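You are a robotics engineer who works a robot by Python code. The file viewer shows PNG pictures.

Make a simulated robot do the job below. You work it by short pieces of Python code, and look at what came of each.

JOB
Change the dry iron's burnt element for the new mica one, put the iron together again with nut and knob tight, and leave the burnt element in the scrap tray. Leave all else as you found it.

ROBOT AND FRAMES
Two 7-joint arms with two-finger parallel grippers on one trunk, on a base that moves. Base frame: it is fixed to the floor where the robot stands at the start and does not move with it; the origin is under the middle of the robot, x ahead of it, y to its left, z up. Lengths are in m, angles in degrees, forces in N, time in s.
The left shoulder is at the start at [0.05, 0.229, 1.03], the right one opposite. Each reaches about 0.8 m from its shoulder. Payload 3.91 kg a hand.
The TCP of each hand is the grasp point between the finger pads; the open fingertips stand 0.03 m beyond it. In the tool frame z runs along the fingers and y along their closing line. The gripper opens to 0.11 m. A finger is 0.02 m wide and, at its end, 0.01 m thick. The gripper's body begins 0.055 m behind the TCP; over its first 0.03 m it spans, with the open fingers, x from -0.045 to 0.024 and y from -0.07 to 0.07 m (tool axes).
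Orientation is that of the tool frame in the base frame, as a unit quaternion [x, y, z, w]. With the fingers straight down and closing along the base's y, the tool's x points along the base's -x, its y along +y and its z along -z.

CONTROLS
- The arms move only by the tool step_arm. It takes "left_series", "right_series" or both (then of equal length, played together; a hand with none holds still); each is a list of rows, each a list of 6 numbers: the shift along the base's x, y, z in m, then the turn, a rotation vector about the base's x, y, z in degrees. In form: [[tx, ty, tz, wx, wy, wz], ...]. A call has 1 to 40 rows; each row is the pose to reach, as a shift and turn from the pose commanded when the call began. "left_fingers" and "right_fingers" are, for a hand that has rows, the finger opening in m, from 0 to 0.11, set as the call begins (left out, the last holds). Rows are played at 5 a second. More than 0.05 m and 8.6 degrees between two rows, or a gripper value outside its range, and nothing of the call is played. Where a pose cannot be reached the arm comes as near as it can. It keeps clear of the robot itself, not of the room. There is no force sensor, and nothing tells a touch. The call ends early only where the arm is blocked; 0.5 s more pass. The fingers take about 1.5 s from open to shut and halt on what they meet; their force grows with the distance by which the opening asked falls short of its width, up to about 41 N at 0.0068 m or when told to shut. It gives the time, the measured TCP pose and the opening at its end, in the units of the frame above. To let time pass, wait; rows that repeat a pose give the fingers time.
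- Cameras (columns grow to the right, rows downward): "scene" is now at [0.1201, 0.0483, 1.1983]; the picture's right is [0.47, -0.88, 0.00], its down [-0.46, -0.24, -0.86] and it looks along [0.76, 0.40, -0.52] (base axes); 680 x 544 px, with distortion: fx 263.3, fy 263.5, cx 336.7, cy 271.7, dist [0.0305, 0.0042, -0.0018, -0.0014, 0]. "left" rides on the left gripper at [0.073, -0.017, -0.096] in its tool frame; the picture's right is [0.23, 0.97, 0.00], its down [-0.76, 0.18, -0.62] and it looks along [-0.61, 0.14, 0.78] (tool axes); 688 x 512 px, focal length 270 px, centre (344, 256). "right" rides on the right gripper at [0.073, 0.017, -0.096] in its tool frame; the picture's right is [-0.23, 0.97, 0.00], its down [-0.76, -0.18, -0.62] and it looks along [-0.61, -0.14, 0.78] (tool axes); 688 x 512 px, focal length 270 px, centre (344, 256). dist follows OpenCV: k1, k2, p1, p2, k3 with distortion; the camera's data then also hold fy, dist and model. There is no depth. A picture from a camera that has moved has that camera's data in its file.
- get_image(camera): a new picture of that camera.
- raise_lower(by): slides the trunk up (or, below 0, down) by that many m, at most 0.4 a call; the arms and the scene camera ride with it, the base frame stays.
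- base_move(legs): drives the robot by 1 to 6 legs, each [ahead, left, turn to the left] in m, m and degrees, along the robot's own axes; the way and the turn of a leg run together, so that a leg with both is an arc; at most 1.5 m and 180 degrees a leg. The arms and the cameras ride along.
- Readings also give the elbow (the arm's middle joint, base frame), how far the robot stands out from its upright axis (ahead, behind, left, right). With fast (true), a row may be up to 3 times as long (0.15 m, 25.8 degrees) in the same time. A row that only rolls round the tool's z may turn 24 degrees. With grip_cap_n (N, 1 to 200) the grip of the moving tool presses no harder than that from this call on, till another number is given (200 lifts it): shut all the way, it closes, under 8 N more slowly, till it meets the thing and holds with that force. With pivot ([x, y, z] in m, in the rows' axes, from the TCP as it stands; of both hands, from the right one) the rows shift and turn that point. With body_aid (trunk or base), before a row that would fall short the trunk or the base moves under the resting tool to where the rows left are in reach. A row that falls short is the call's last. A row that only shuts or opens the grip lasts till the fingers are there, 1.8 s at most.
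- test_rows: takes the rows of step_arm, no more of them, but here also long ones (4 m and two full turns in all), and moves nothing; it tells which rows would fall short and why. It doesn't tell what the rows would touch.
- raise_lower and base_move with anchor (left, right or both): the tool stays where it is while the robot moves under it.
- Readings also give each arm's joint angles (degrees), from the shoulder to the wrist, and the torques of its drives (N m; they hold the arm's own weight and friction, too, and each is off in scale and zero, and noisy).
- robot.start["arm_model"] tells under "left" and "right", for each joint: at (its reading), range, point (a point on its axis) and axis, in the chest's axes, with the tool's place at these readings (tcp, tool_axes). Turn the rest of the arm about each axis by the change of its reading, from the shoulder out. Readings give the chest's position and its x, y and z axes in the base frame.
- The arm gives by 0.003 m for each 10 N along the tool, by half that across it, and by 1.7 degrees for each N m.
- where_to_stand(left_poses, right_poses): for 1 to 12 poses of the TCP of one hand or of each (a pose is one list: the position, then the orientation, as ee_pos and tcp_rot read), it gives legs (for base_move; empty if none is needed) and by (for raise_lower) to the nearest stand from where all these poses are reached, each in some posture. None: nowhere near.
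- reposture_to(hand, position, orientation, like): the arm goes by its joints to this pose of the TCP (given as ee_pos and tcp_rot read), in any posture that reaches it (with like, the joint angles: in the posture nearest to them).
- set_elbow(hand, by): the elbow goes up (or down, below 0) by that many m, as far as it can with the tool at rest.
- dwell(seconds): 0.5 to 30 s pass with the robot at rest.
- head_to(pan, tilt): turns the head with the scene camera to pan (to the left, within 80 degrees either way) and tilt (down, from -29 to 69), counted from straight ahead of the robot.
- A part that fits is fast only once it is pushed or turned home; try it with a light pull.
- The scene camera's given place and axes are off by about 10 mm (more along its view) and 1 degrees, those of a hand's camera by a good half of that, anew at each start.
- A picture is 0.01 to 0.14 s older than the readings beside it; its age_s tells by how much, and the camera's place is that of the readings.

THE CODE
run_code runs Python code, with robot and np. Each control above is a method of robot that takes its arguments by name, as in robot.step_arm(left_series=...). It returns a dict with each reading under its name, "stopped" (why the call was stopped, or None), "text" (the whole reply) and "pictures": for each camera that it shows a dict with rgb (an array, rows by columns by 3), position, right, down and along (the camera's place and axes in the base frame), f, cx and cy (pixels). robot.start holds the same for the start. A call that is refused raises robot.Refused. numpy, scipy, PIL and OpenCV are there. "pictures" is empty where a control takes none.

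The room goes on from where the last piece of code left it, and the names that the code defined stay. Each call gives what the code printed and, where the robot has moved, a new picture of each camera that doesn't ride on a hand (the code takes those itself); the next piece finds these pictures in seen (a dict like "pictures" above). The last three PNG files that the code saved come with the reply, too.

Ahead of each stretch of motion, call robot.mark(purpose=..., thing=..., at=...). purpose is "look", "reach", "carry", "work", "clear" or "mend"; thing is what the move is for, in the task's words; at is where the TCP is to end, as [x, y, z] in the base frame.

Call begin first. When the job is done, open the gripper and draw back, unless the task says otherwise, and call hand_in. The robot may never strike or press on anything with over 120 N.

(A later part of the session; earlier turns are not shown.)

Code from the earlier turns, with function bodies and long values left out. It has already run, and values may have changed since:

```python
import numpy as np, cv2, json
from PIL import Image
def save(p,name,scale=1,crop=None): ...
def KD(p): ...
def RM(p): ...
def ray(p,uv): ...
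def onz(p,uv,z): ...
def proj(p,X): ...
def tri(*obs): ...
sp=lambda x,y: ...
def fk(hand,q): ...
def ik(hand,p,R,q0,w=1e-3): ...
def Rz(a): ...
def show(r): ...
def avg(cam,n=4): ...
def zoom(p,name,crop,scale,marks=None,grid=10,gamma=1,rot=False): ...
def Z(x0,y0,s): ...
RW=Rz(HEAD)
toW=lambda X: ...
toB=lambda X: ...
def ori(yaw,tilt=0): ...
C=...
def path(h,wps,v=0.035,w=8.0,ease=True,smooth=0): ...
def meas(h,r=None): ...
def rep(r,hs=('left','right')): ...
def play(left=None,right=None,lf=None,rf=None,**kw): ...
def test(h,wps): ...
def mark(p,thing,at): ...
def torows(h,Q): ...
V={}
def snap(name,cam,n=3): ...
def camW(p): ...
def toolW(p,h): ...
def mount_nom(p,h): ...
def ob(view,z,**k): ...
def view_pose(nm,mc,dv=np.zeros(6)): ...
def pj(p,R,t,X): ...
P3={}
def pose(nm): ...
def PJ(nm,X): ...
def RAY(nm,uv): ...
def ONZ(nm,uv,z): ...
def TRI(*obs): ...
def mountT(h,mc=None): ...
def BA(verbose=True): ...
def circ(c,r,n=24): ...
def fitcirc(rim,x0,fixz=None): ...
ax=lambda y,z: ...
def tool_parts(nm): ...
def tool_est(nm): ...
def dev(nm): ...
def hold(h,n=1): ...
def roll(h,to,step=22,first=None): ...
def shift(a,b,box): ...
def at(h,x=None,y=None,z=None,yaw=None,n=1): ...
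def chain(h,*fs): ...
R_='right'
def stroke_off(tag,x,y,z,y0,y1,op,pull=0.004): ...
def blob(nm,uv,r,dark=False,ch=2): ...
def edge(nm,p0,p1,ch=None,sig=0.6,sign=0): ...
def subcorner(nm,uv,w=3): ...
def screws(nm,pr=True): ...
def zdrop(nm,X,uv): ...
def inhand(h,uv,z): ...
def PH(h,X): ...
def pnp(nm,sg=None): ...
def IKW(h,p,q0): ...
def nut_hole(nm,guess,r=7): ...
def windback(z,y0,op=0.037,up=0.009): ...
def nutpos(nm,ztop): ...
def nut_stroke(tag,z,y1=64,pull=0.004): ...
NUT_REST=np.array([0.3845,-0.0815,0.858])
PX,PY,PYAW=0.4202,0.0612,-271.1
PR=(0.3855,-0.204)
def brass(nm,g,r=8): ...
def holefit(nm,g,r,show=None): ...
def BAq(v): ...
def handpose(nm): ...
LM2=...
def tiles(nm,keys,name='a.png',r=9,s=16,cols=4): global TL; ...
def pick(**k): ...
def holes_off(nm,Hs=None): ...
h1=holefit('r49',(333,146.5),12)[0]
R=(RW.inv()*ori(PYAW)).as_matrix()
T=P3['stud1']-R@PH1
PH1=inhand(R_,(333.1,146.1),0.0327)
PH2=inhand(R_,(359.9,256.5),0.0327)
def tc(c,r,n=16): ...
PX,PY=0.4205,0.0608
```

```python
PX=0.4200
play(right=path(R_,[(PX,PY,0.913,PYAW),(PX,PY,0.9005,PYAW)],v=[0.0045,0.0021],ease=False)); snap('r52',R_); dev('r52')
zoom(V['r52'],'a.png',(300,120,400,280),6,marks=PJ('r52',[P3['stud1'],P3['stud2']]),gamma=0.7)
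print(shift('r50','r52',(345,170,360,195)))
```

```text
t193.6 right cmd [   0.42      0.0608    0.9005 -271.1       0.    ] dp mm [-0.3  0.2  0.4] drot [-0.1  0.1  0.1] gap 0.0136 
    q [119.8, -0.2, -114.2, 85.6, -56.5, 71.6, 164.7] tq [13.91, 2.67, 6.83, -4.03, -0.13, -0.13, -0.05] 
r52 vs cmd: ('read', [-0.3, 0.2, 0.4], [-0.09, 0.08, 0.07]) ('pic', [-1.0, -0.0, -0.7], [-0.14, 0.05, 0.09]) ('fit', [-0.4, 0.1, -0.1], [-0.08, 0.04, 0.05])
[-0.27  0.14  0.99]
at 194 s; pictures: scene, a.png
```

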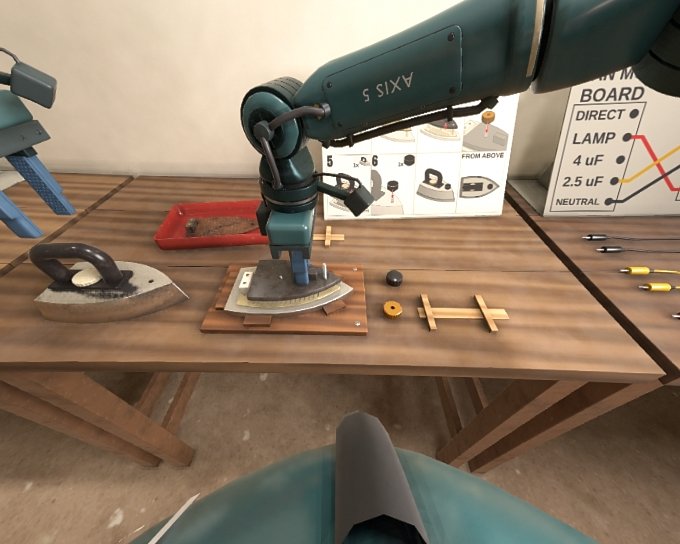

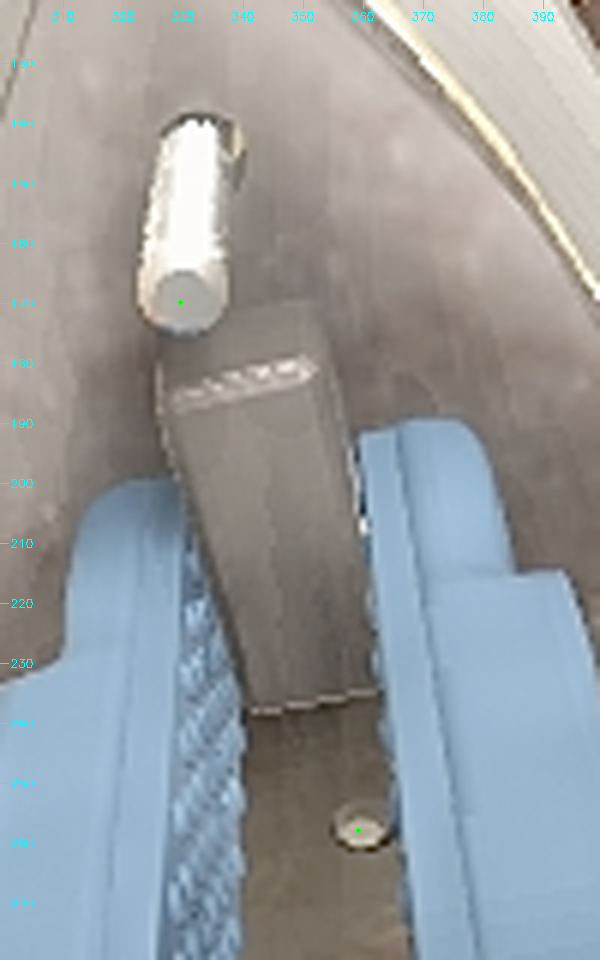

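```python
play(right=path(R_,[(0.4203,PY,0.891,PYAW),(0.4203,PY,0.8858,PYAW)],v=[0.0045,0.002],ease=False)); snap('r53',R_); dev('r53'); snap('s53','scene')
ims=[cv2.resize(V[k]['rgb'][70:290,270:440],None,fx=4,fy=4,interpolation=cv2.INTER_CUBIC) for k in('r36','r53')]; Image.fromarray(np.hstack(ims)).save('a.png')
print('stud tip',shift('r36','r53',(320,172,342,192)),'hole',shift('r36','r53',(322,136,345,150)),'chock',shift('r36','r53',(395,95,432,130)))
zoom(V['s53'],'b.png',(195,245,375,345),7)
```

```text
t194.9 right cmd [   0.4203    0.0608    0.8858 -271.1       0.    ] dp mm [0.2 0.9 1.8] drot [ 0.2 -0.2  0.2] gap 0.0136 
    q [118.6, -0.5, -115.1, 85.9, -57.5, 70.0, 165.0] tq [13.26, 1.9, 6.63, -3.59, 0.05, -0.04, -0.07] 
r53 vs cmd: ('read', [0.2, 0.9, 1.8], [0.17, -0.15, 0.16]) ('pic', [1.1, 0.2, 0.3], [0.15, 0.03, 0.07]) ('fit', [0.4, 0.4, 0.7], [0.11, -0.04, 0.08])
stud tip [ 0.35 -1.08  0.99] hole [ 0.32 -1.59  0.99] chock [ 0.63 -0.72  0.99]
at 195 s; pictures: scene, a.png, b.png
```

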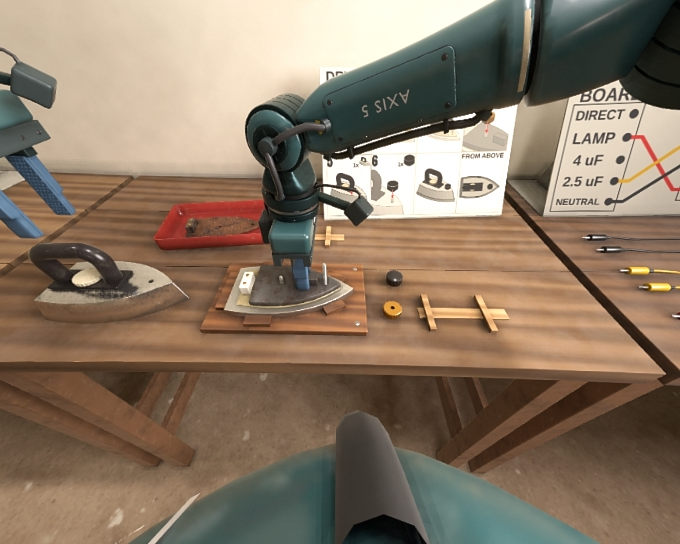

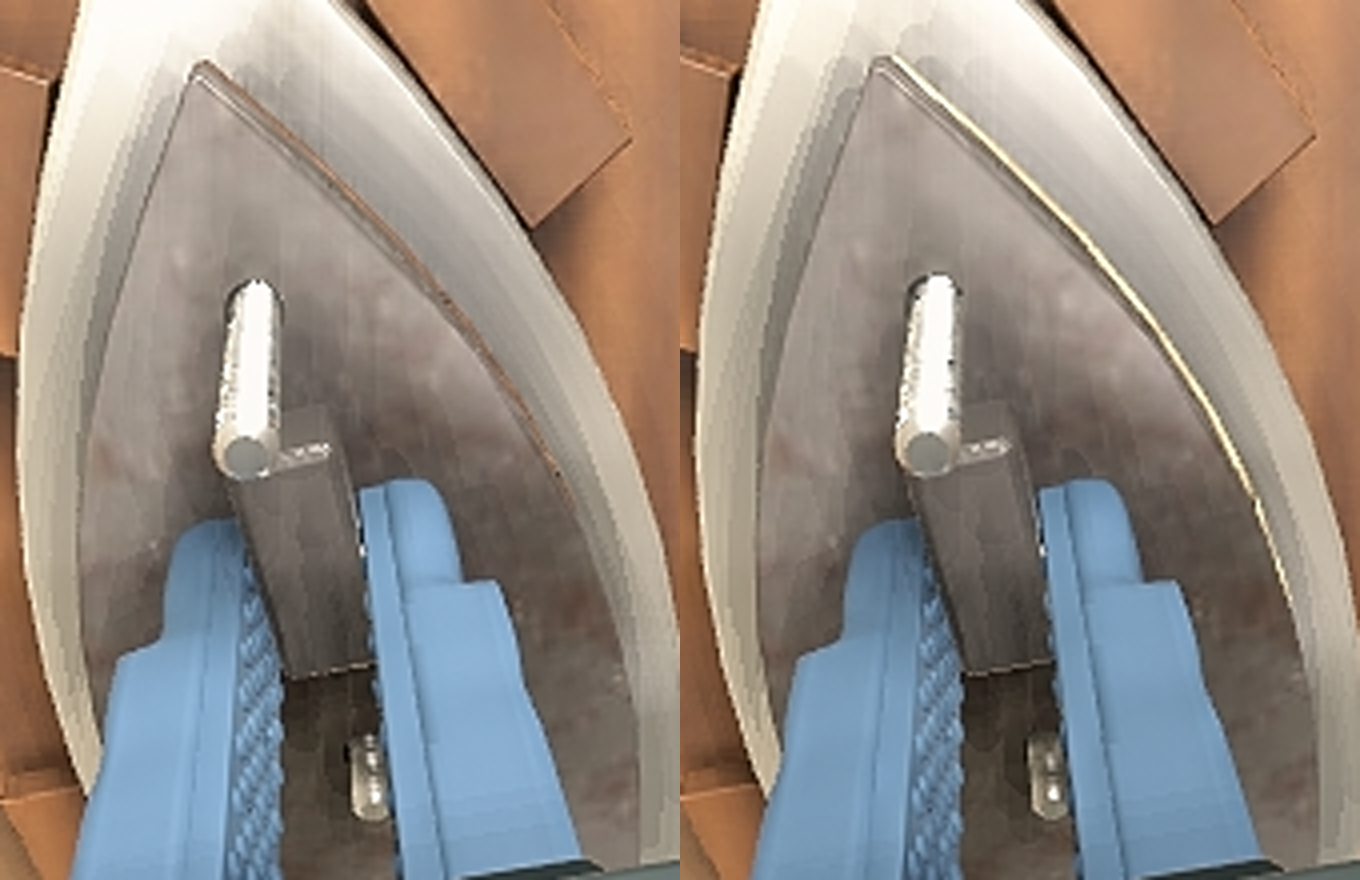

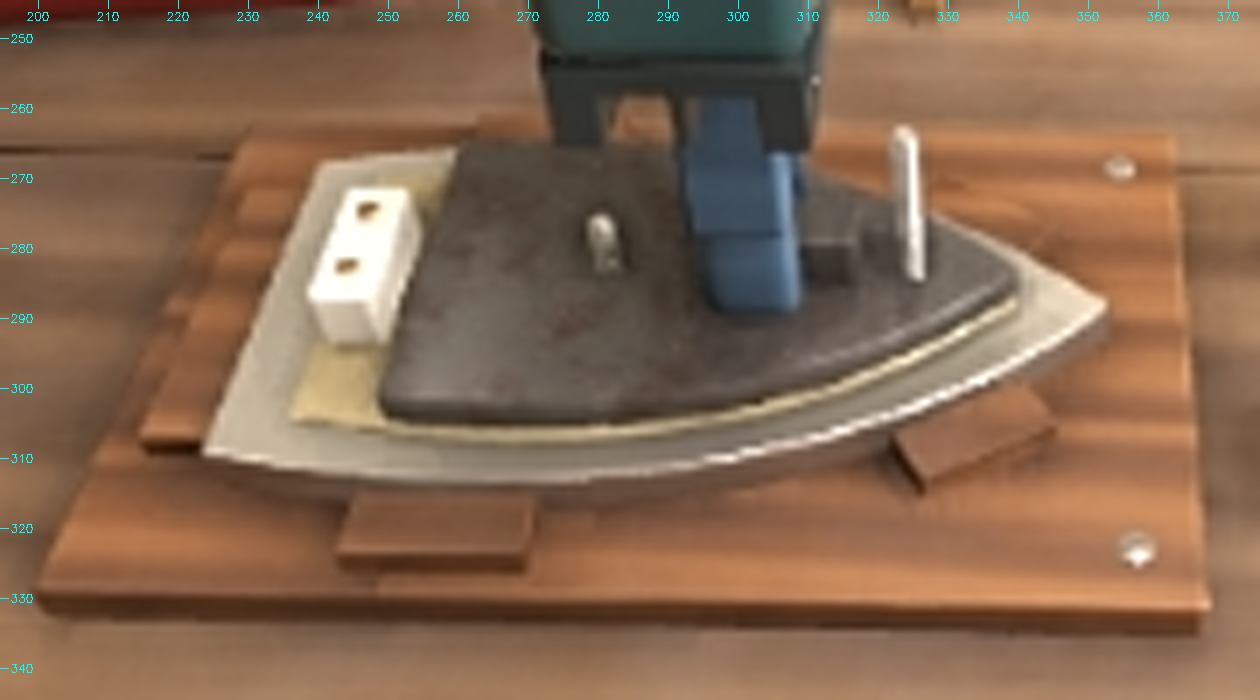

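```python
mark('clear','pressure plate',(0.42,0.061,0.935))
play(right=chain(R_,lambda:at(R_,z=0.8868,n=2),lambda:path(R_,[(0.4203,PY,0.91,PYAW),(0.4195,0.059,0.938,PYAW+6)],v=[0.012,0.018],ease=False)),rf=0.039)
mark('reach','nut',NUT_REST)
play(right=chain(R_,lambda:path(R_,[(0.40,0.0,0.95,-200),(0.386,-0.075,0.925,-130),(0.3847,-0.0815,0.89,-104),(0.3847,-0.0815,0.858,-100)],v=[0.03,0.03,0.02,0.01],w=8.3,smooth=1),lambda:hold(R_,1))); snap('r54',R_); dev('r54'); d=nutpos('r54',0.858-0.0222)
zoom(V['r54'],'a.png',(270,120,430,290),5)
```

```text
t196.5 right cmd [   0.4195    0.059     0.938  -265.1       0.    ] dp mm [-2.4  0.4  0.1] drot [-0.  -0.   0.2] gap 0.0383 
    q [122.2, 1.4, -110.7, 84.7, -55.0, 76.2, 157.9] tq [11.94, 1.93, 5.54, -3.41, -0.1, 0.04, -0.02] 
t201.7 right cmd [   0.3847   -0.0815    0.858  -100.        0.    ] dp mm [-1.4 -0.   0.2] drot [-0.2 -0.2  0. ] gap 0.0383 
    q [102.5, 31.1, -100.4, 114.0, -81.8, 82.2, 1.4] tq [11.33, -1.08, 6.38, -0.56, -0.16, -0.05, 0.02] 
r54 vs cmd: ('read', [-1.4, -0.0, 0.2], [-0.16, -0.16, 0.0]) ('pic', [-0.7, -0.4, 0.3], [0.06, -0.03, 0.03]) ('fit', [-0.7, -0.1, 0.2], [-0.03, -0.06, 0.01])
r54 hole px [349.9 217.5] tool mm [0.5 0.5] W mm [0.6 0.4]
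at 202 s; pictures: scene, a.png
```

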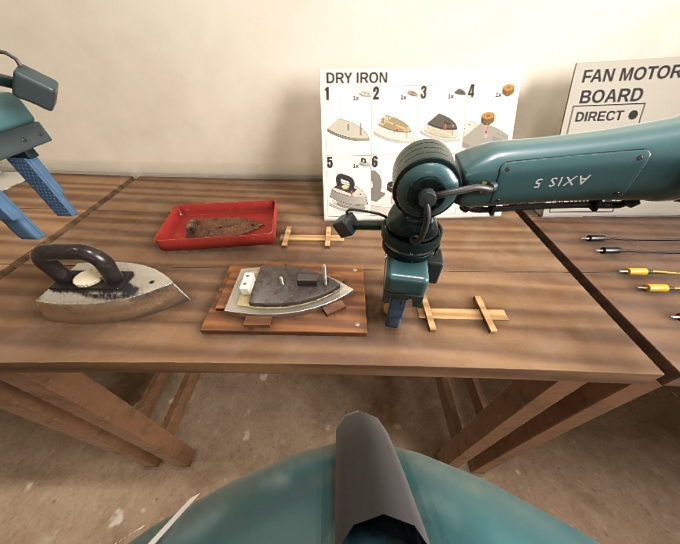

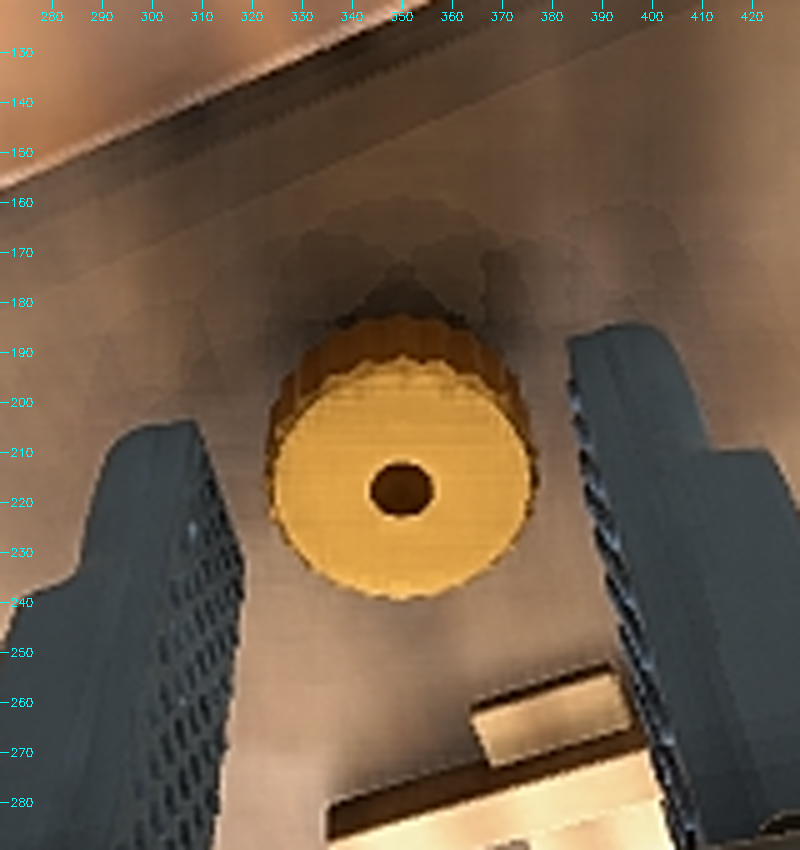

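```python
play(right=at(R_,0.3851,-0.0811,n=4),rf=0.0); snap('r55',R_); nutpos('r55',0.858-0.0222)
NX,NY=0.4210,0.0962
mark('carry','nut',(NX,NY,0.899))
play(right=chain(R_,lambda:path(R_,[(0.3851,-0.081,0.885,-95),(0.39,-0.04,0.945,-50),(0.415,0.08,0.952,40),(NX,NY,0.935,60),(NX,NY,0.9125,62)],v=[0.012,0.03,0.03,0.015,0.007],w=8.3,smooth=1),lambda:hold(R_,2))); snap('r56',R_); dev('r56'); nutpos('r56',0.9125-0.0222); snap('s56','scene')
zoom(V['r56'],'a.png',(170,0,560,300),3,marks=PJ('r56',[P3[k] for k in LM2]))
tiles('r56',['stud1','ch_b2','ch_f2','cr_f1','cr_f2','cr_b1','sole_cf','hc_f'],'b.png')
zoom(V['s56'],'c.png',(250,245,340,305),11,marks=PJ('s56',[P3[k] for k in['stud1','stud2']]))
```

```text
t202.8 right cmd [   0.3851   -0.0811    0.858  -100.        0.    ] dp mm [-1.8 -0.4  0.2] drot [-0.1 -0.1  0. ] gap 0.0273 
    q [102.5, 31.1, -100.4, 114.0, -81.8, 82.2, 1.4] tq [11.73, -0.46, 6.54, -0.85, -0.1, 0.02, -0.05] 
r55 hole px [348.8 218.1] tool mm [ 0.3 -0.1] W mm [-0.1  0.3]
t208.5 right cmd [ 0.421   0.0962  0.9125 62.      0.    ] dp mm [-1.2  1.7 -0.3] drot [-0.1 -0.1 -0.2] gap 0.0272 
    q [98.2, -2.8, -86.2, 77.7, -82.7, 95.2, -160.6] tq [13.96, 0.07, 6.8, -0.5, -0.03, 0.09, 0.0] 
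r56 vs cmd: ('read', [-1.2, 1.7, -0.3], [-0.09, -0.07, -0.21]) ('pic', [-0.2, 0.3, -1.3], [-0.16, -0.1, -0.25]) ('fit', [-0.5, 0.7, -0.5], [-0.08, -0.05, -0.15])
r56 hole px [348.6 217.9] tool mm [ 0.4 -0.2] W mm [ 0.  -0.4]
at 209 s; pictures: scene, a.png, b.png, c.png
```

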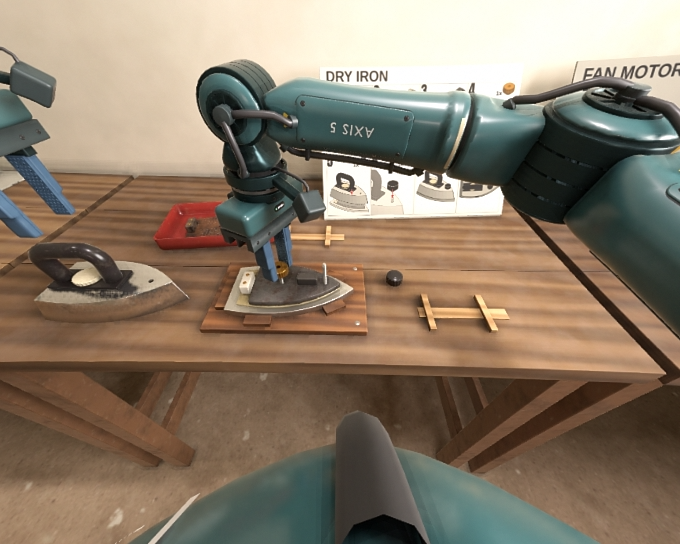

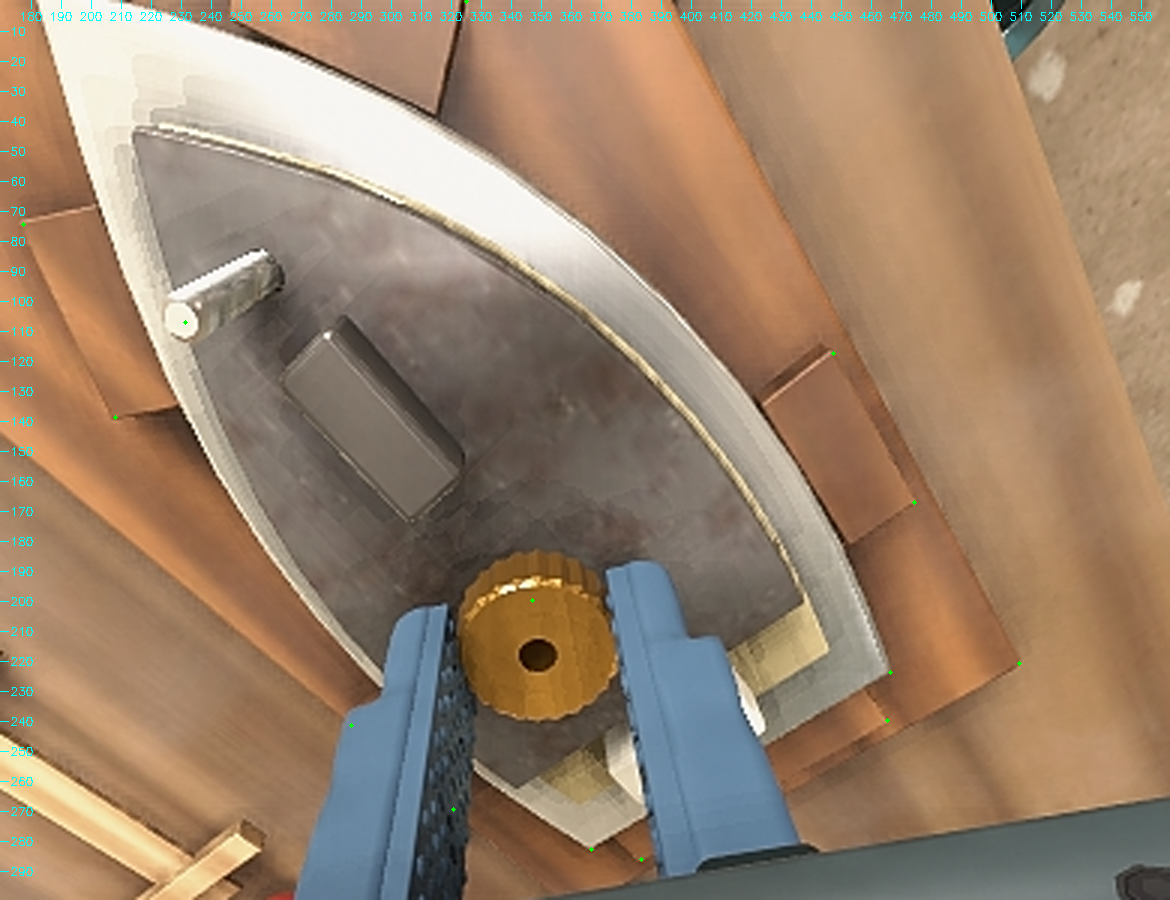

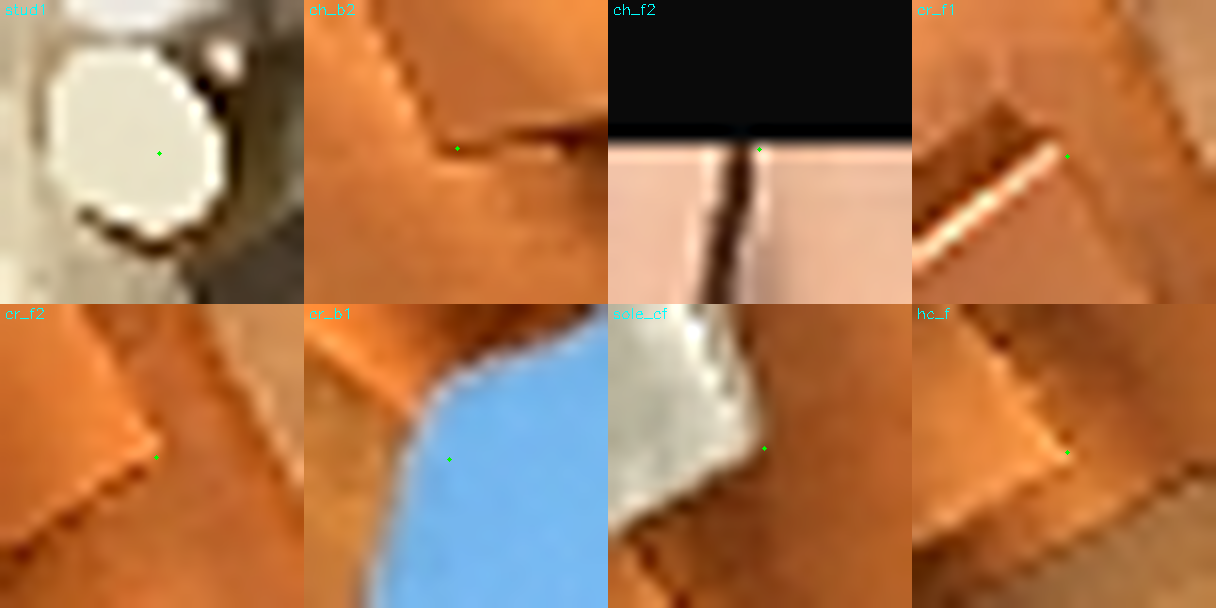

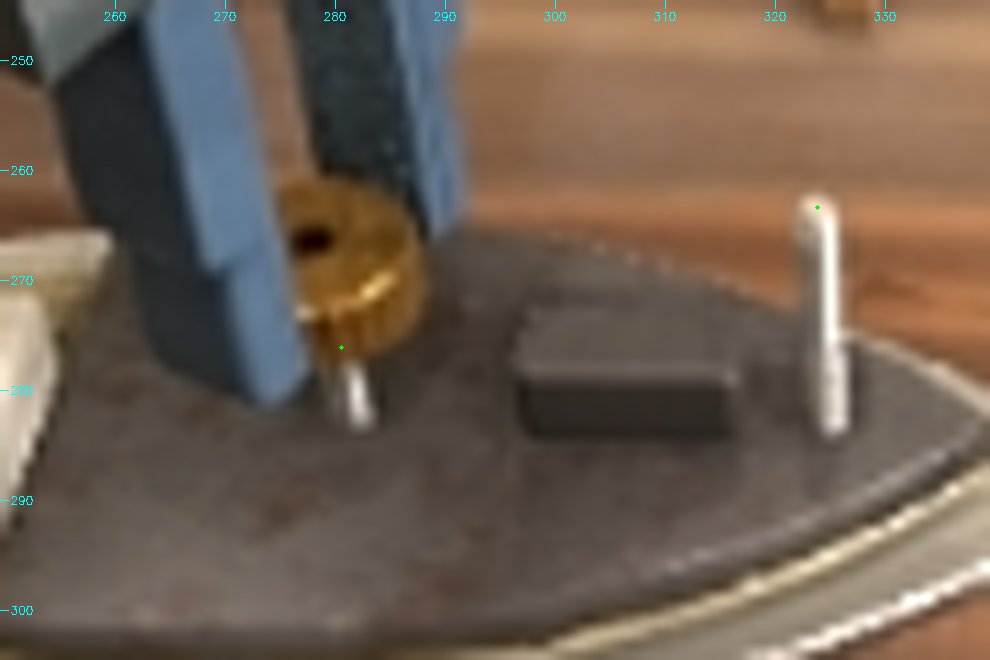

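```python
pick(stud1=(134,138),ch_b2=(443,155),cr_f1=(1060,145),cr_f2=(164,447),sole_cf=(762,449),hc_f=(1074,457)); pnp('r56')
R,t=handpose('r56'); off=R@np.array([0.0003,0.0,0.0397])+t-P3['stud2']; print('nut bottom - stud top mm',(off*1000).round(2))
nx,ny=NX-0.8*off[0],NY-0.8*off[1]
if np.linalg.norm(off[:2])<0.002:
    play(right=chain(R_,lambda:at(R_,nx,ny,0.9115),lambda:path(R_,[(nx,ny,0.9025,62)],v=0.002,ease=False))); snap('r57',R_); dev('r57'); nutpos('r57',0.9025-0.0222); snap('s57','scene')
    zoom(V['s57'],'c.png',(250,245,340,305),11); zoom(V['r57'],'a.png',(270,70,430,290),4)
```

```text
r56 pnp {'stud1': [-0.0, 0.2], 'ch_b2': [-0.0, -0.4], 'cr_f1': [0.3, 0.1], 'cr_f2': [-0.4, 0.3], 'sole_cf': [0.4, -0.1], 'hc_f': [-0.2, -0.3]}
r56 vs cmd: ('read', [-1.2, 1.7, -0.3], [-0.09, -0.07, -0.21]) ('pic', [-0.2, 0.3, -1.3], [-0.16, -0.1, -0.25]) ('fit', [-0.4, 1.2, -1.1], [-0.18, 0.03, -0.27])
nut bottom - stud top mm [-0.62  0.76  3.09]
t210.1 right cmd [ 0.4215  0.0956  0.9025 62.      0.    ] dp mm [0.  0.6 1.8] drot [ 0.   0.  -0.2] gap 0.0272 
    q [97.4, -2.4, -86.8, 78.3, -83.3, 94.4, -160.6] tq [12.92, 1.69, 6.36, -0.62, -0.31, 0.45, -0.08] 
r57 vs cmd: ('read', [0.0, 0.6, 1.8], [0.0, 0.0, -0.21]) ('pic', [-0.9, -1.0, 0.4], [-0.1, 0.08, -0.25]) ('fit', [-0.3, -0.1, 0.7], [-0.03, 0.03, -0.15])
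r57 hole px [348.6 217.9] tool mm [ 0.3 -0.2] W mm [-0.  -0.4]
at 210 s; pictures: scene, c.png, a.png
```

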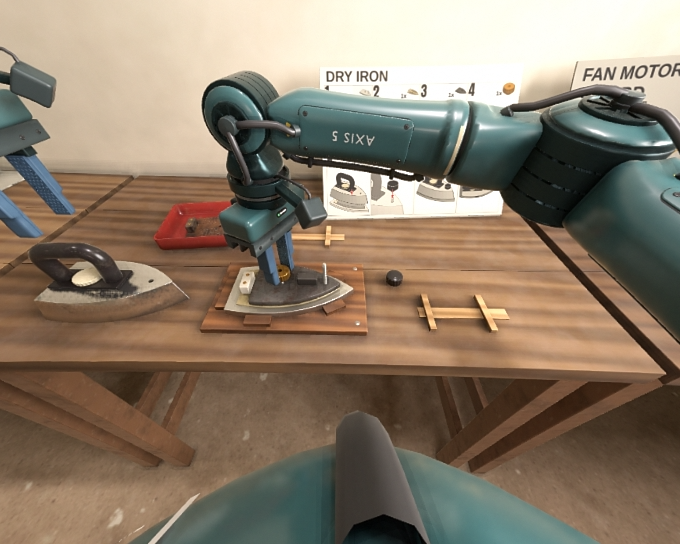

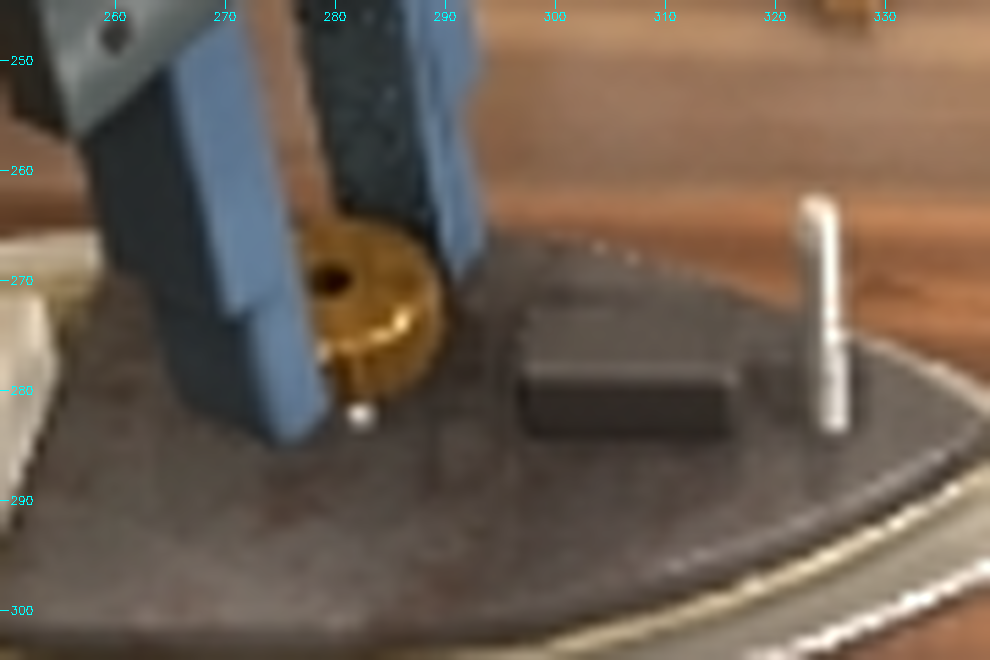

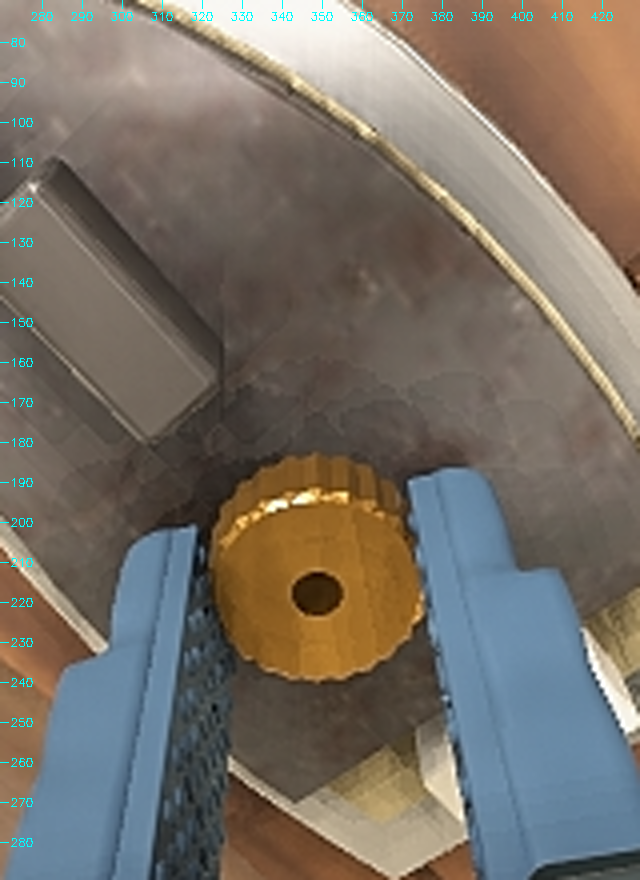

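```python
zq=Z(270,70,4)
for nm,zt,us in(('r57',0.9034,[(147,444),(221,388)]),('r32',0.9021,[(157,438),(231,383)])):
    for u in us: X=inhand(R_,zq(*u),zt-0.870); print(nm,X,np.hypot(X[0],X[1]))
NX,NY=0.4211,0.0958
play(right=path(R_,[(NX,NY,0.8965,62)],v=0.002,ease=False)); snap('r58',R_); dev('r58'); nutpos('r58',0.8965-0.0222)
```

```text
r57 [ 0.0208 -0.0181  0.0334] 0.027583334554571497
r57 [ 0.0258 -0.0067  0.0334] 0.02663719653228498
r32 [ 0.0218 -0.0163  0.0321] 0.027213830281464946
r32 [ 0.0266 -0.0051  0.0321] 0.027050993044983936
t211.1 right cmd [ 0.4211  0.0958  0.8965 62.      0.    ] dp mm [-0.3  1.2  0.3] drot [-0.2  0.  -0.2] gap 0.0272 
    q [96.9, -2.6, -87.2, 78.3, -83.7, 94.0, -160.6] tq [12.13, -0.17, 5.58, -0.74, -0.19, 0.18, -0.03] 
r58 vs cmd: ('read', [-0.3, 1.2, 0.3], [-0.16, 0.03, -0.21]) ('pic', [0.6, 1.4, 2.2], [-0.17, -0.04, -0.25]) ('fit', [0.1, 0.9, 0.8], [-0.11, -0.0, -0.15])
r58 hole px [348.6 217.9] tool mm [ 0.3 -0.2] W mm [-0.  -0.4]
at 211 s; pictures: scene
```

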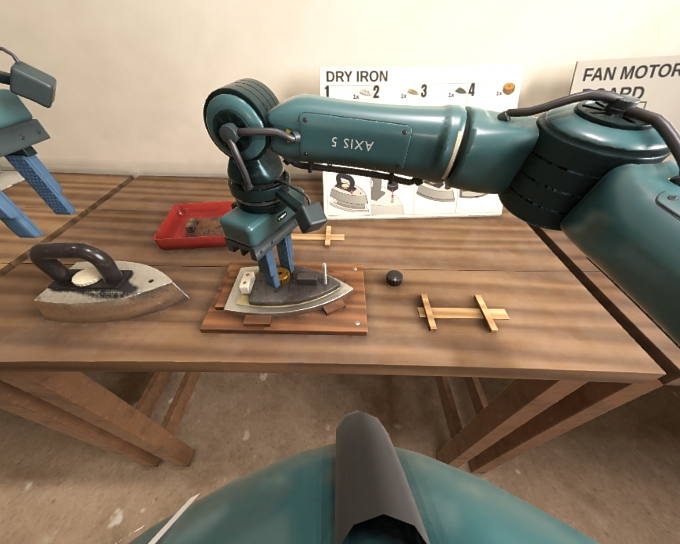

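```python
mark('work','nut (screw on)',C[R_])
play(right=chain(R_,lambda:at(R_,z=0.896,yaw=57),lambda:roll(R_,-280,step=22,first=[8]))); snap('r59',R_); dev('r59'); nutpos('r59',0.896-0.0222)
play(right=at(R_,z=0.9002)); snap('r60',R_); dev('r60')
print(shift('r59','r60',(285,92,330,125)))
zoom(V['r59'],'a.png',(270,70,430,290),4)
```

```text
t215.3 right cmd [   0.4211    0.0958    0.896  -280.        0.    ] dp mm [-0.4  1.5  1.3] drot [ 0.2 -0.  -0.3] gap 0.0272 
    q [120.1, -7.1, -116.0, 78.8, -52.6, 70.5, 172.5] tq [11.43, 2.57, 3.61, -2.02, -0.07, 0.56, 0.03] 
r59 vs cmd: ('read', [-0.4, 1.5, 1.3], [0.16, -0.0, -0.25]) ('pic', [-0.5, 0.9, 0.3], [0.24, -0.18, -0.21]) ('fit', [-0.3, 0.8, 0.5], [0.13, -0.06, -0.16])
r59 hole px [348.7 217.8] tool mm [ 0.4 -0.1] W mm [ 0.  -0.4]
t215.8 right cmd [   0.4211    0.0958    0.9002 -280.        0.    ] dp mm [-0.4  1.5 -2.9] drot [ 0.2 -0.  -0.3] gap 0.0272 
    q [120.3, -7.1, -115.9, 78.9, -52.6, 70.5, 172.5] tq [15.4, 5.07, 6.03, -3.72, 0.0, 0.94, -0.05] 
r60 vs cmd: ('read', [-0.4, 1.5, -2.9], [0.16, -0.0, -0.25]) ('pic', [-0.5, 1.0, -4.0], [0.21, -0.13, -0.2]) ('fit', [-0.3, 0.8, -2.3], [0.12, -0.05, -0.15])
[-0.18 -0.02  1.  ]
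at 216 s; pictures: scene, a.png
```

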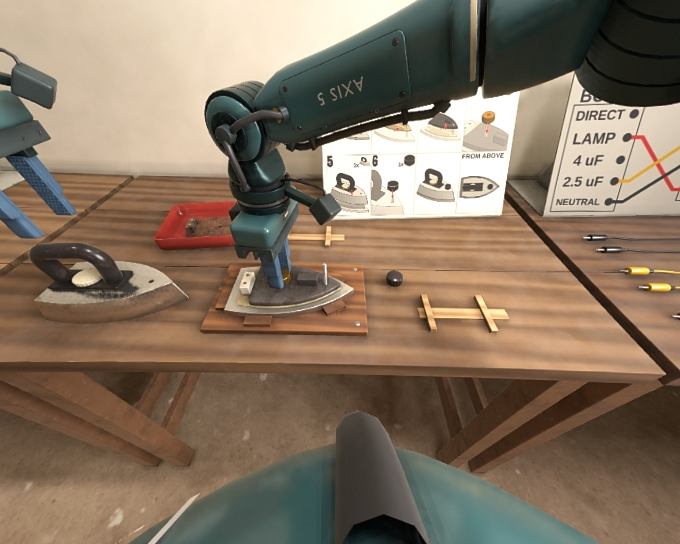

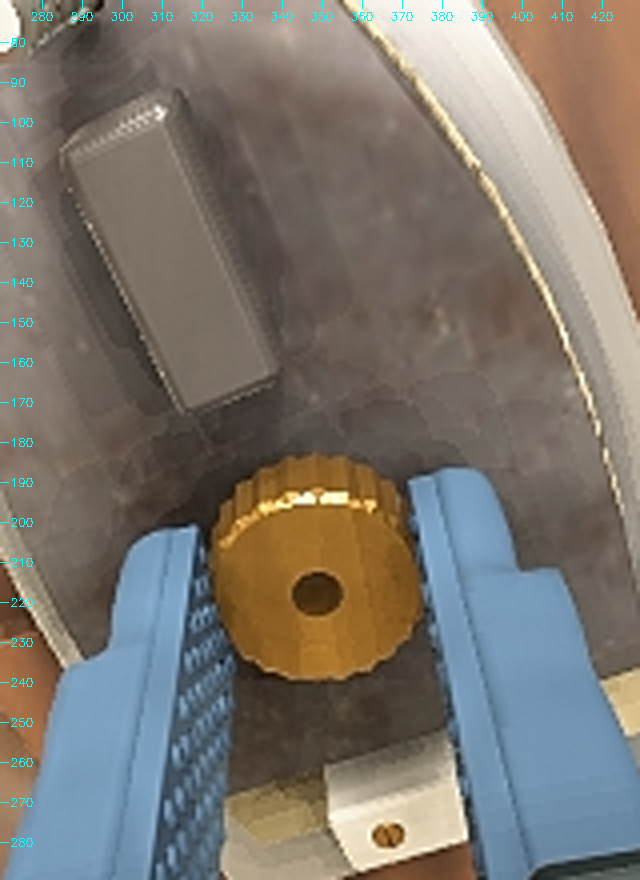

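```python
NX,NY=0.4210,0.0958
tot=342
for i,z in enumerate((0.8968,0.8958)):
    windback(z,64,up=0.008); snap(f'r6{i+1}a',R_,1); d=nutpos(f'r6{i+1}a',z-0.0222)
    d=np.clip(d,-0.0015,0.0015)*0.7
    r=play(right=chain(R_,lambda:at(R_,NX+d[0],NY+d[1],n=3),lambda:at(R_,NX,NY,z-0.0007),lambda:roll(R_,-274,step=23.5)),rf=0.0); snap(f'r6{i+1}',R_); dev(f'r6{i+1}'); nutpos(f'r6{i+1}',z-0.0007-0.0222); tot+=338; print('total',tot)
    if abs(r['right_joint torques'][6])>0.2: break
zoom(V[f'r6{i+1}'],'a.png',(270,70,430,290),4)
```

```text
t220.8 right cmd [ 0.421   0.0958  0.8968 64.      0.    ] dp mm [-0.   0.9  1. ] drot [0.2 0.1 0.2] gap 0.0367 
    q [98.4, -2.2, -88.8, 78.7, -81.9, 92.3, -163.1] tq [13.55, 0.84, 6.52, -0.49, -0.14, -0.04, -0.08] 
r61a hole px [349.4 218.3] tool mm [0.  0.2] W mm [-0.2  0. ]
t225.4 right cmd [   0.421     0.0958    0.8961 -274.        0.    ] dp mm [-1.1  0.3  0.9] drot [-0.1  0.1 -0.2] gap 0.0261 
    q [117.1, -5.9, -112.4, 78.7, -57.1, 73.3, 168.4] tq [12.46, 2.64, 5.78, -2.83, 0.07, 0.02, -0.08] 
r61 vs cmd: ('read', [-1.1, 0.3, 0.9], [-0.08, 0.08, -0.2]) ('pic', [-0.9, 0.4, 0.1], [0.04, 0.12, -0.13]) ('fit', [-0.6, 0.2, 0.3], [-0.01, 0.07, -0.11])
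r61 hole px [349.1 218.5] tool mm [-0.1  0. ] W mm [-0.   0.1]
total 680
t230.3 right cmd [ 0.421   0.0958  0.8958 64.      0.    ] dp mm [-0.5  2.1  0.5] drot [ 0.4  0.3 -0. ] gap 0.0376 
    q [96.7, -2.3, -87.4, 78.6, -83.5, 93.4, -162.7] tq [13.5, -0.17, 6.69, -0.6, -0.06, 0.08, -0.01] 
r62a hole px [348.1 218.1] tool mm [ 0.3 -0.5] W mm [ 0.3 -0.5]
t235.2 right cmd [   0.421     0.0958    0.8951 -274.        0.    ] dp mm [ 0.   1.8 -0.4] drot [-0.2 -0.  -0.2] gap 0.0265 
    q [115.0, -5.2, -110.0, 78.8, -60.3, 75.1, 169.7] tq [13.17, 1.87, 5.65, -2.56, -0.02, -0.06, 0.0] 
r62 vs cmd: ('read', [0.0, 1.8, -0.4], [-0.16, -0.01, -0.2]) ('pic', [0.3, 0.2, 0.1], [-0.17, -0.13, -0.1]) ('fit', [0.1, 0.7, -0.1], [-0.11, -0.04, -0.1])
r62 hole px [349.1 218.6] tool mm [-0.1 -0. ] W mm [0.  0.1]
total 1018
at 235 s; pictures: scene, a.png
```

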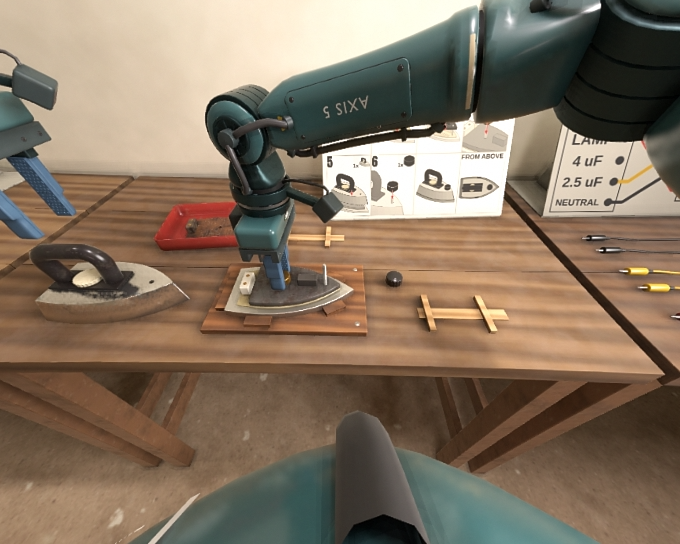

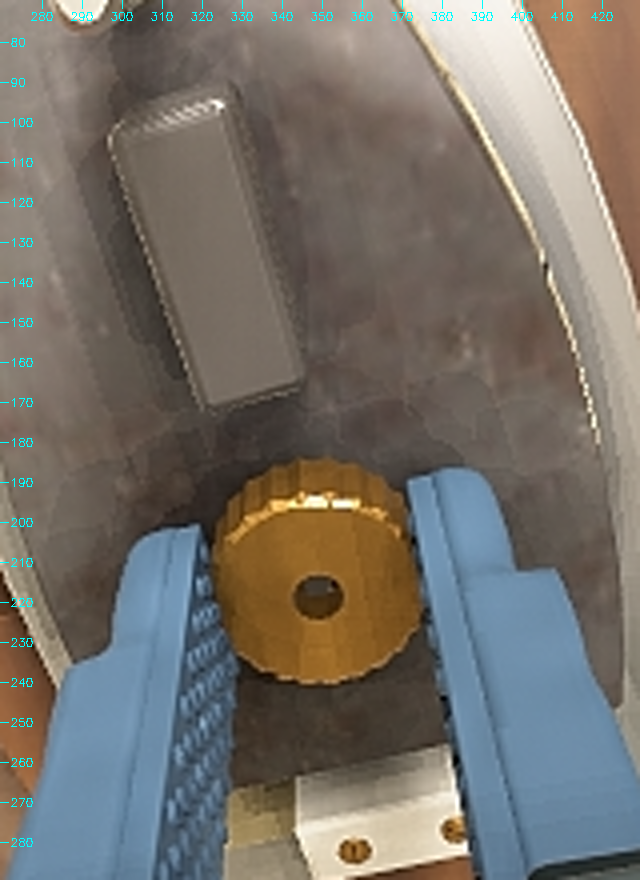

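```python
def strip(keys,name='a.png',c=(349,218),r=10,s=14):
    T=[]
    for k in keys:
        P=V[k]['rgb'][c[1]-r:c[1]+r+1,c[0]-r:c[0]+r+1].astype(float); b=P[...,2]
        P=cv2.resize(np.clip(P*1.4,0,255).astype(np.uint8),None,fx=s,fy=s,interpolation=cv2.INTER_CUBIC); cv2.putText(P,k,(4,14),0,0.5,(0,255,255),1); T.append(P)
    while len(T)%4: T.append(np.zeros_like(T[0]))
    Image.fromarray(np.vstack([np.hstack(T[i:i+4]) for i in range(0,len(T),4)])).save(name)
strip(['r24','r27','r28','r29','r30a','r61','r62a','r62'])
```

```text
at 235 s; pictures: a.png
```

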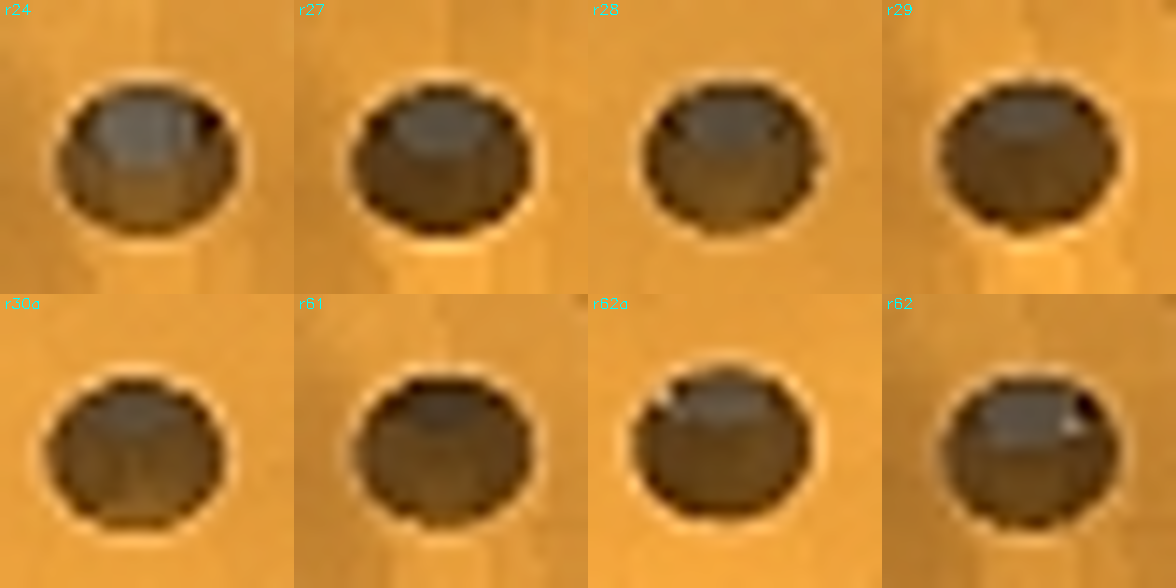

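```python
z=0.8948
windback(z,64,up=0.0085); snap('r63a',R_,1); d=np.clip(nutpos('r63a',z-0.0222),-0.0015,0.0015)*0.7
def tq(r): 
    p,e=meas(R_,r); return r['right_joint torques'][6],e[2]
r=play(right=chain(R_,lambda:at(R_,NX+d[0],NY+d[1],n=3),lambda:at(R_,NX,NY,z-0.0007),lambda:roll(R_,-190,step=22)),rf=0.0); snap('r63',R_); print(tq(r))
for y in(-232,-272):
    if abs(tq(r)[0])>0.2: break
    r=play(right=roll(R_,y,step=14)); print(tq(r))
snap('r64',R_); strip(['r24','r27','r63a','r63','r64'])
```

```text
t240.1 right cmd [ 0.421   0.0958  0.8948 64.      0.    ] dp mm [-0.1  1.9 -0.5] drot [0.2 0.1 0.4] gap 0.0373 
    q [96.3, -2.4, -87.3, 78.7, -84.2, 93.7, -162.8] tq [12.94, 0.31, 7.03, -0.16, -0.11, -0.05, 0.0] 
r63a hole px [348.  218.7] tool mm [-0.  -0.6] W mm [ 0.6 -0.2]
t244.2 right cmd [   0.421     0.0958    0.8941 -190.        0.    ] dp mm [-0.5  1.2 -0.1] drot [-0.1  0.   0.1] gap 0.0268 
    q [106.9, -3.1, -100.3, 78.8, -71.2, 82.8, 89.1] tq [13.75, 1.81, 7.15, -1.94, -0.12, 0.05, -0.07] 
(-0.07, np.float64(0.11039000592336909))
t245.5 right cmd [   0.421     0.0958    0.8941 -232.        0.    ] dp mm [-0.5  1.2 -0.2] drot [ 0.   0.  -0.2] gap 0.0268 
    q [109.6, -3.6, -103.6, 78.9, -67.6, 80.0, 130.2] tq [13.67, 1.16, 7.09, -2.04, 0.31, 0.35, -0.13] 
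(-0.13, np.float64(-0.21287432705851572))
t246.8 right cmd [   0.421     0.0958    0.8941 -272.        0.    ] dp mm [-0.5  1.1 -0.3] drot [-0.   0.2  0.1] gap 0.0268 
    q [112.8, -4.5, -107.5, 78.8, -63.3, 76.9, 168.5] tq [14.17, 2.2, 6.73, -2.91, -0.14, -0.04, -0.03] 
(-0.03, np.float64(0.07260061119481381))
at 247 s; pictures: scene, a.png
```

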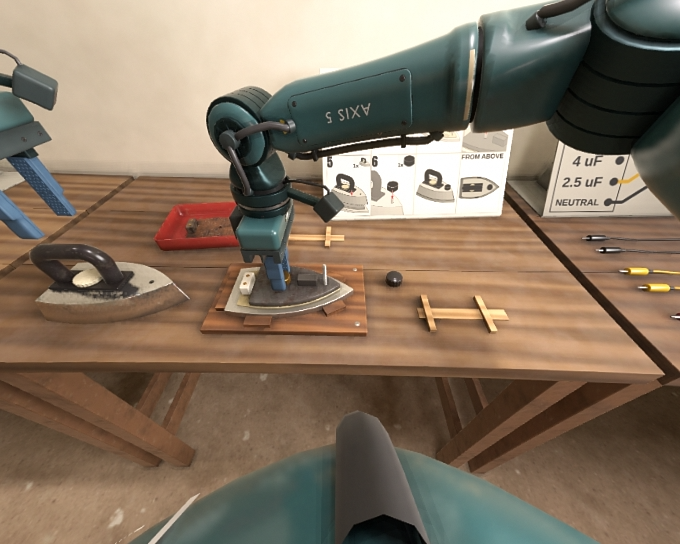

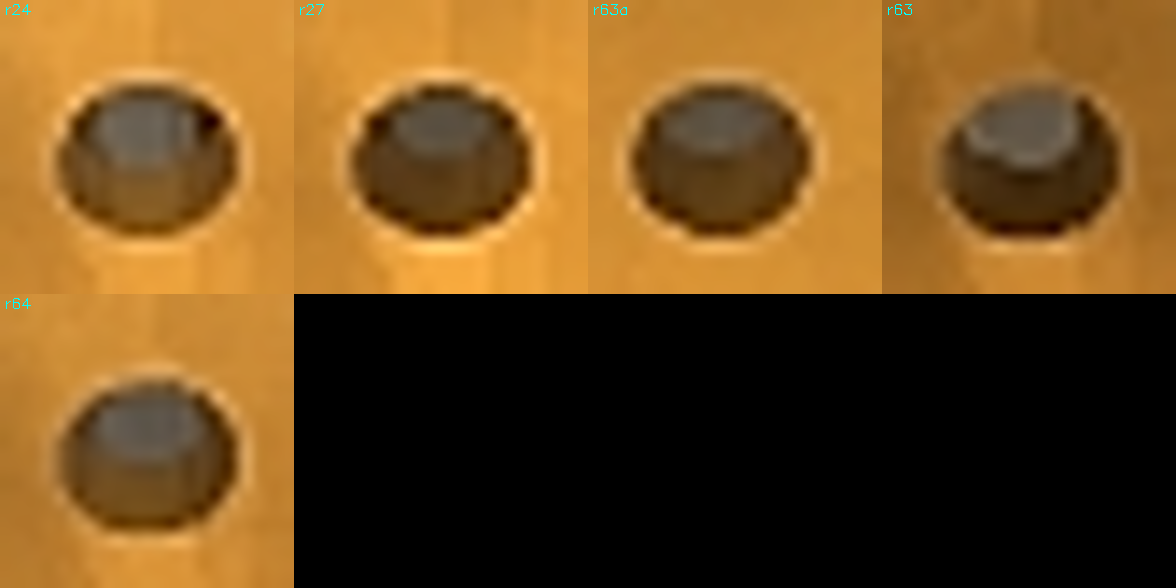

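```python
z=0.8938
windback(z,-50,up=0.0095); snap('r65a',R_,1); d=np.clip(nutpos('r65a',z-0.0222),-0.0015,0.0015)*0.7
r=play(right=chain(R_,lambda:at(R_,NX+d[0],NY+d[1],n=3),lambda:roll(R_,-68,step=9)),rf=0.0); snap('r65',R_); print(tq(r))
while tq(r)[0]<0.15 and tq(r)[0]>-0.22 and C[R_][3]>-200:
    r=play(right=roll(R_,C[R_][3]-16,step=8)); print(tq(r))
snap('r66',R_); strip(['r24','r64','r65','r66']); dev('r66')
ims=[cv2.resize(V[k]['rgb'][170:260,300:400],None,fx=6,fy=6,interpolation=cv2.INTER_CUBIC) for k in('r65','r66')]; Image.fromarray(np.hstack(ims)).save('b.png')
```

```text
t250.6 right cmd [  0.421    0.0958   0.8938 -50.       0.    ] dp mm [-1.   0.9  0.3] drot [-0.1 -0.2  0.1] gap 0.0368 
    q [99.0, -2.2, -90.7, 79.2, -81.3, 90.7, -48.6] tq [13.05, 0.93, 6.53, -0.5, -0.08, -0.06, -0.05] 
r65a hole px [350.  218.2] tool mm [0.  0.5] W mm [0.4 0.4]
t253.2 right cmd [  0.4213   0.096    0.8938 -68.       0.    ] dp mm [-1.   1.7 -0.2] drot [ 0.   0.3 -0.1] gap 0.0265 
    q [99.4, -2.5, -91.2, 78.6, -80.3, 90.3, -31.0] tq [15.67, 0.95, 8.22, -1.01, -0.11, 0.12, -0.06] 
(-0.06, np.float64(-0.0530751134497493))
t254.2 right cmd [  0.4213   0.096    0.8938 -84.       0.    ] dp mm [-0.8  1.8 -0.3] drot [-0.   0.2 -0.1] gap 0.0265 
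    q [100.8, -2.5, -92.9, 78.6, -78.6, 88.9, -15.2] tq [14.85, 1.06, 7.32, -1.33, -0.04, -0.06, 0.04] 
(0.04, np.float64(-0.13085641366672662))
t255.0 right cmd [   0.4213    0.096     0.8938 -100.        0.    ] dp mm [-0.7  1.7 -0.3] drot [0.  0.2 0.2] gap 0.0265 
    q [101.4, -2.5, -93.6, 78.7, -77.9, 88.2, 0.5] tq [14.39, 0.66, 7.55, -0.3, 0.36, -0.02, 0.05] 
(0.05, np.float64(0.1610377589706048))
t255.9 right cmd [   0.4213    0.096     0.8938 -116.        0.    ] dp mm [-0.5  1.6 -0.3] drot [ 0.2  0.1 -0. ] gap 0.0265 
    q [102.0, -2.4, -94.3, 78.8, -77.2, 87.5, 16.3] tq [14.24, 0.29, 7.12, -0.84, 0.47, 0.37, 0.1] 
(0.1, np.float64(-0.0067556253136806625))
t256.9 right cmd [   0.4213    0.096     0.8938 -132.        0.    ] dp mm [-0.4  1.5 -0.4] drot [0.4 0.1 0.2] gap 0.0265 
    q [102.7, -2.4, -95.2, 78.9, -76.4, 86.7, 32.2] tq [15.13, 0.66, 7.71, -0.82, 0.45, 0.28, 0.1] 
(0.1, np.float64(0.17809523989897413))
t257.7 right cmd [   0.4213    0.096     0.8938 -148.        0.    ] dp mm [-0.9 -0.1  0.6] drot [0.4 0.  0.2] gap 0.0265 
    q [103.4, -2.5, -96.1, 78.8, -75.5, 86.0, 47.8] tq [14.47, 0.9, 7.26, -1.63, 0.02, -0.07, 0.13] 
(0.13, np.float64(0.20129386226643323))
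t258.6 right cmd [   0.4213    0.096     0.8938 -164.        0.    ] dp mm [-0.8 -0.1  0.6] drot [ 0.1 -0.1  0.3] gap 0.0265 
    q [104.2, -2.6, -97.1, 78.8, -74.6, 85.2, 63.6] tq [14.66, 0.19, 7.65, -2.1, 0.04, -0.41, 0.16] 
(0.16, np.float64(0.3243420939026513))
r66 vs cmd: ('read', [-0.8, -0.1, 0.6], [0.14, -0.09, 0.32]) ('pic', [0.0, -0.8, 0.1], [0.11, -0.15, 0.35]) ('fit', [-0.3, -0.3, 0.2], [0.08, -0.08, 0.22])
at 259 s; pictures: scene, a.png, b.png
```

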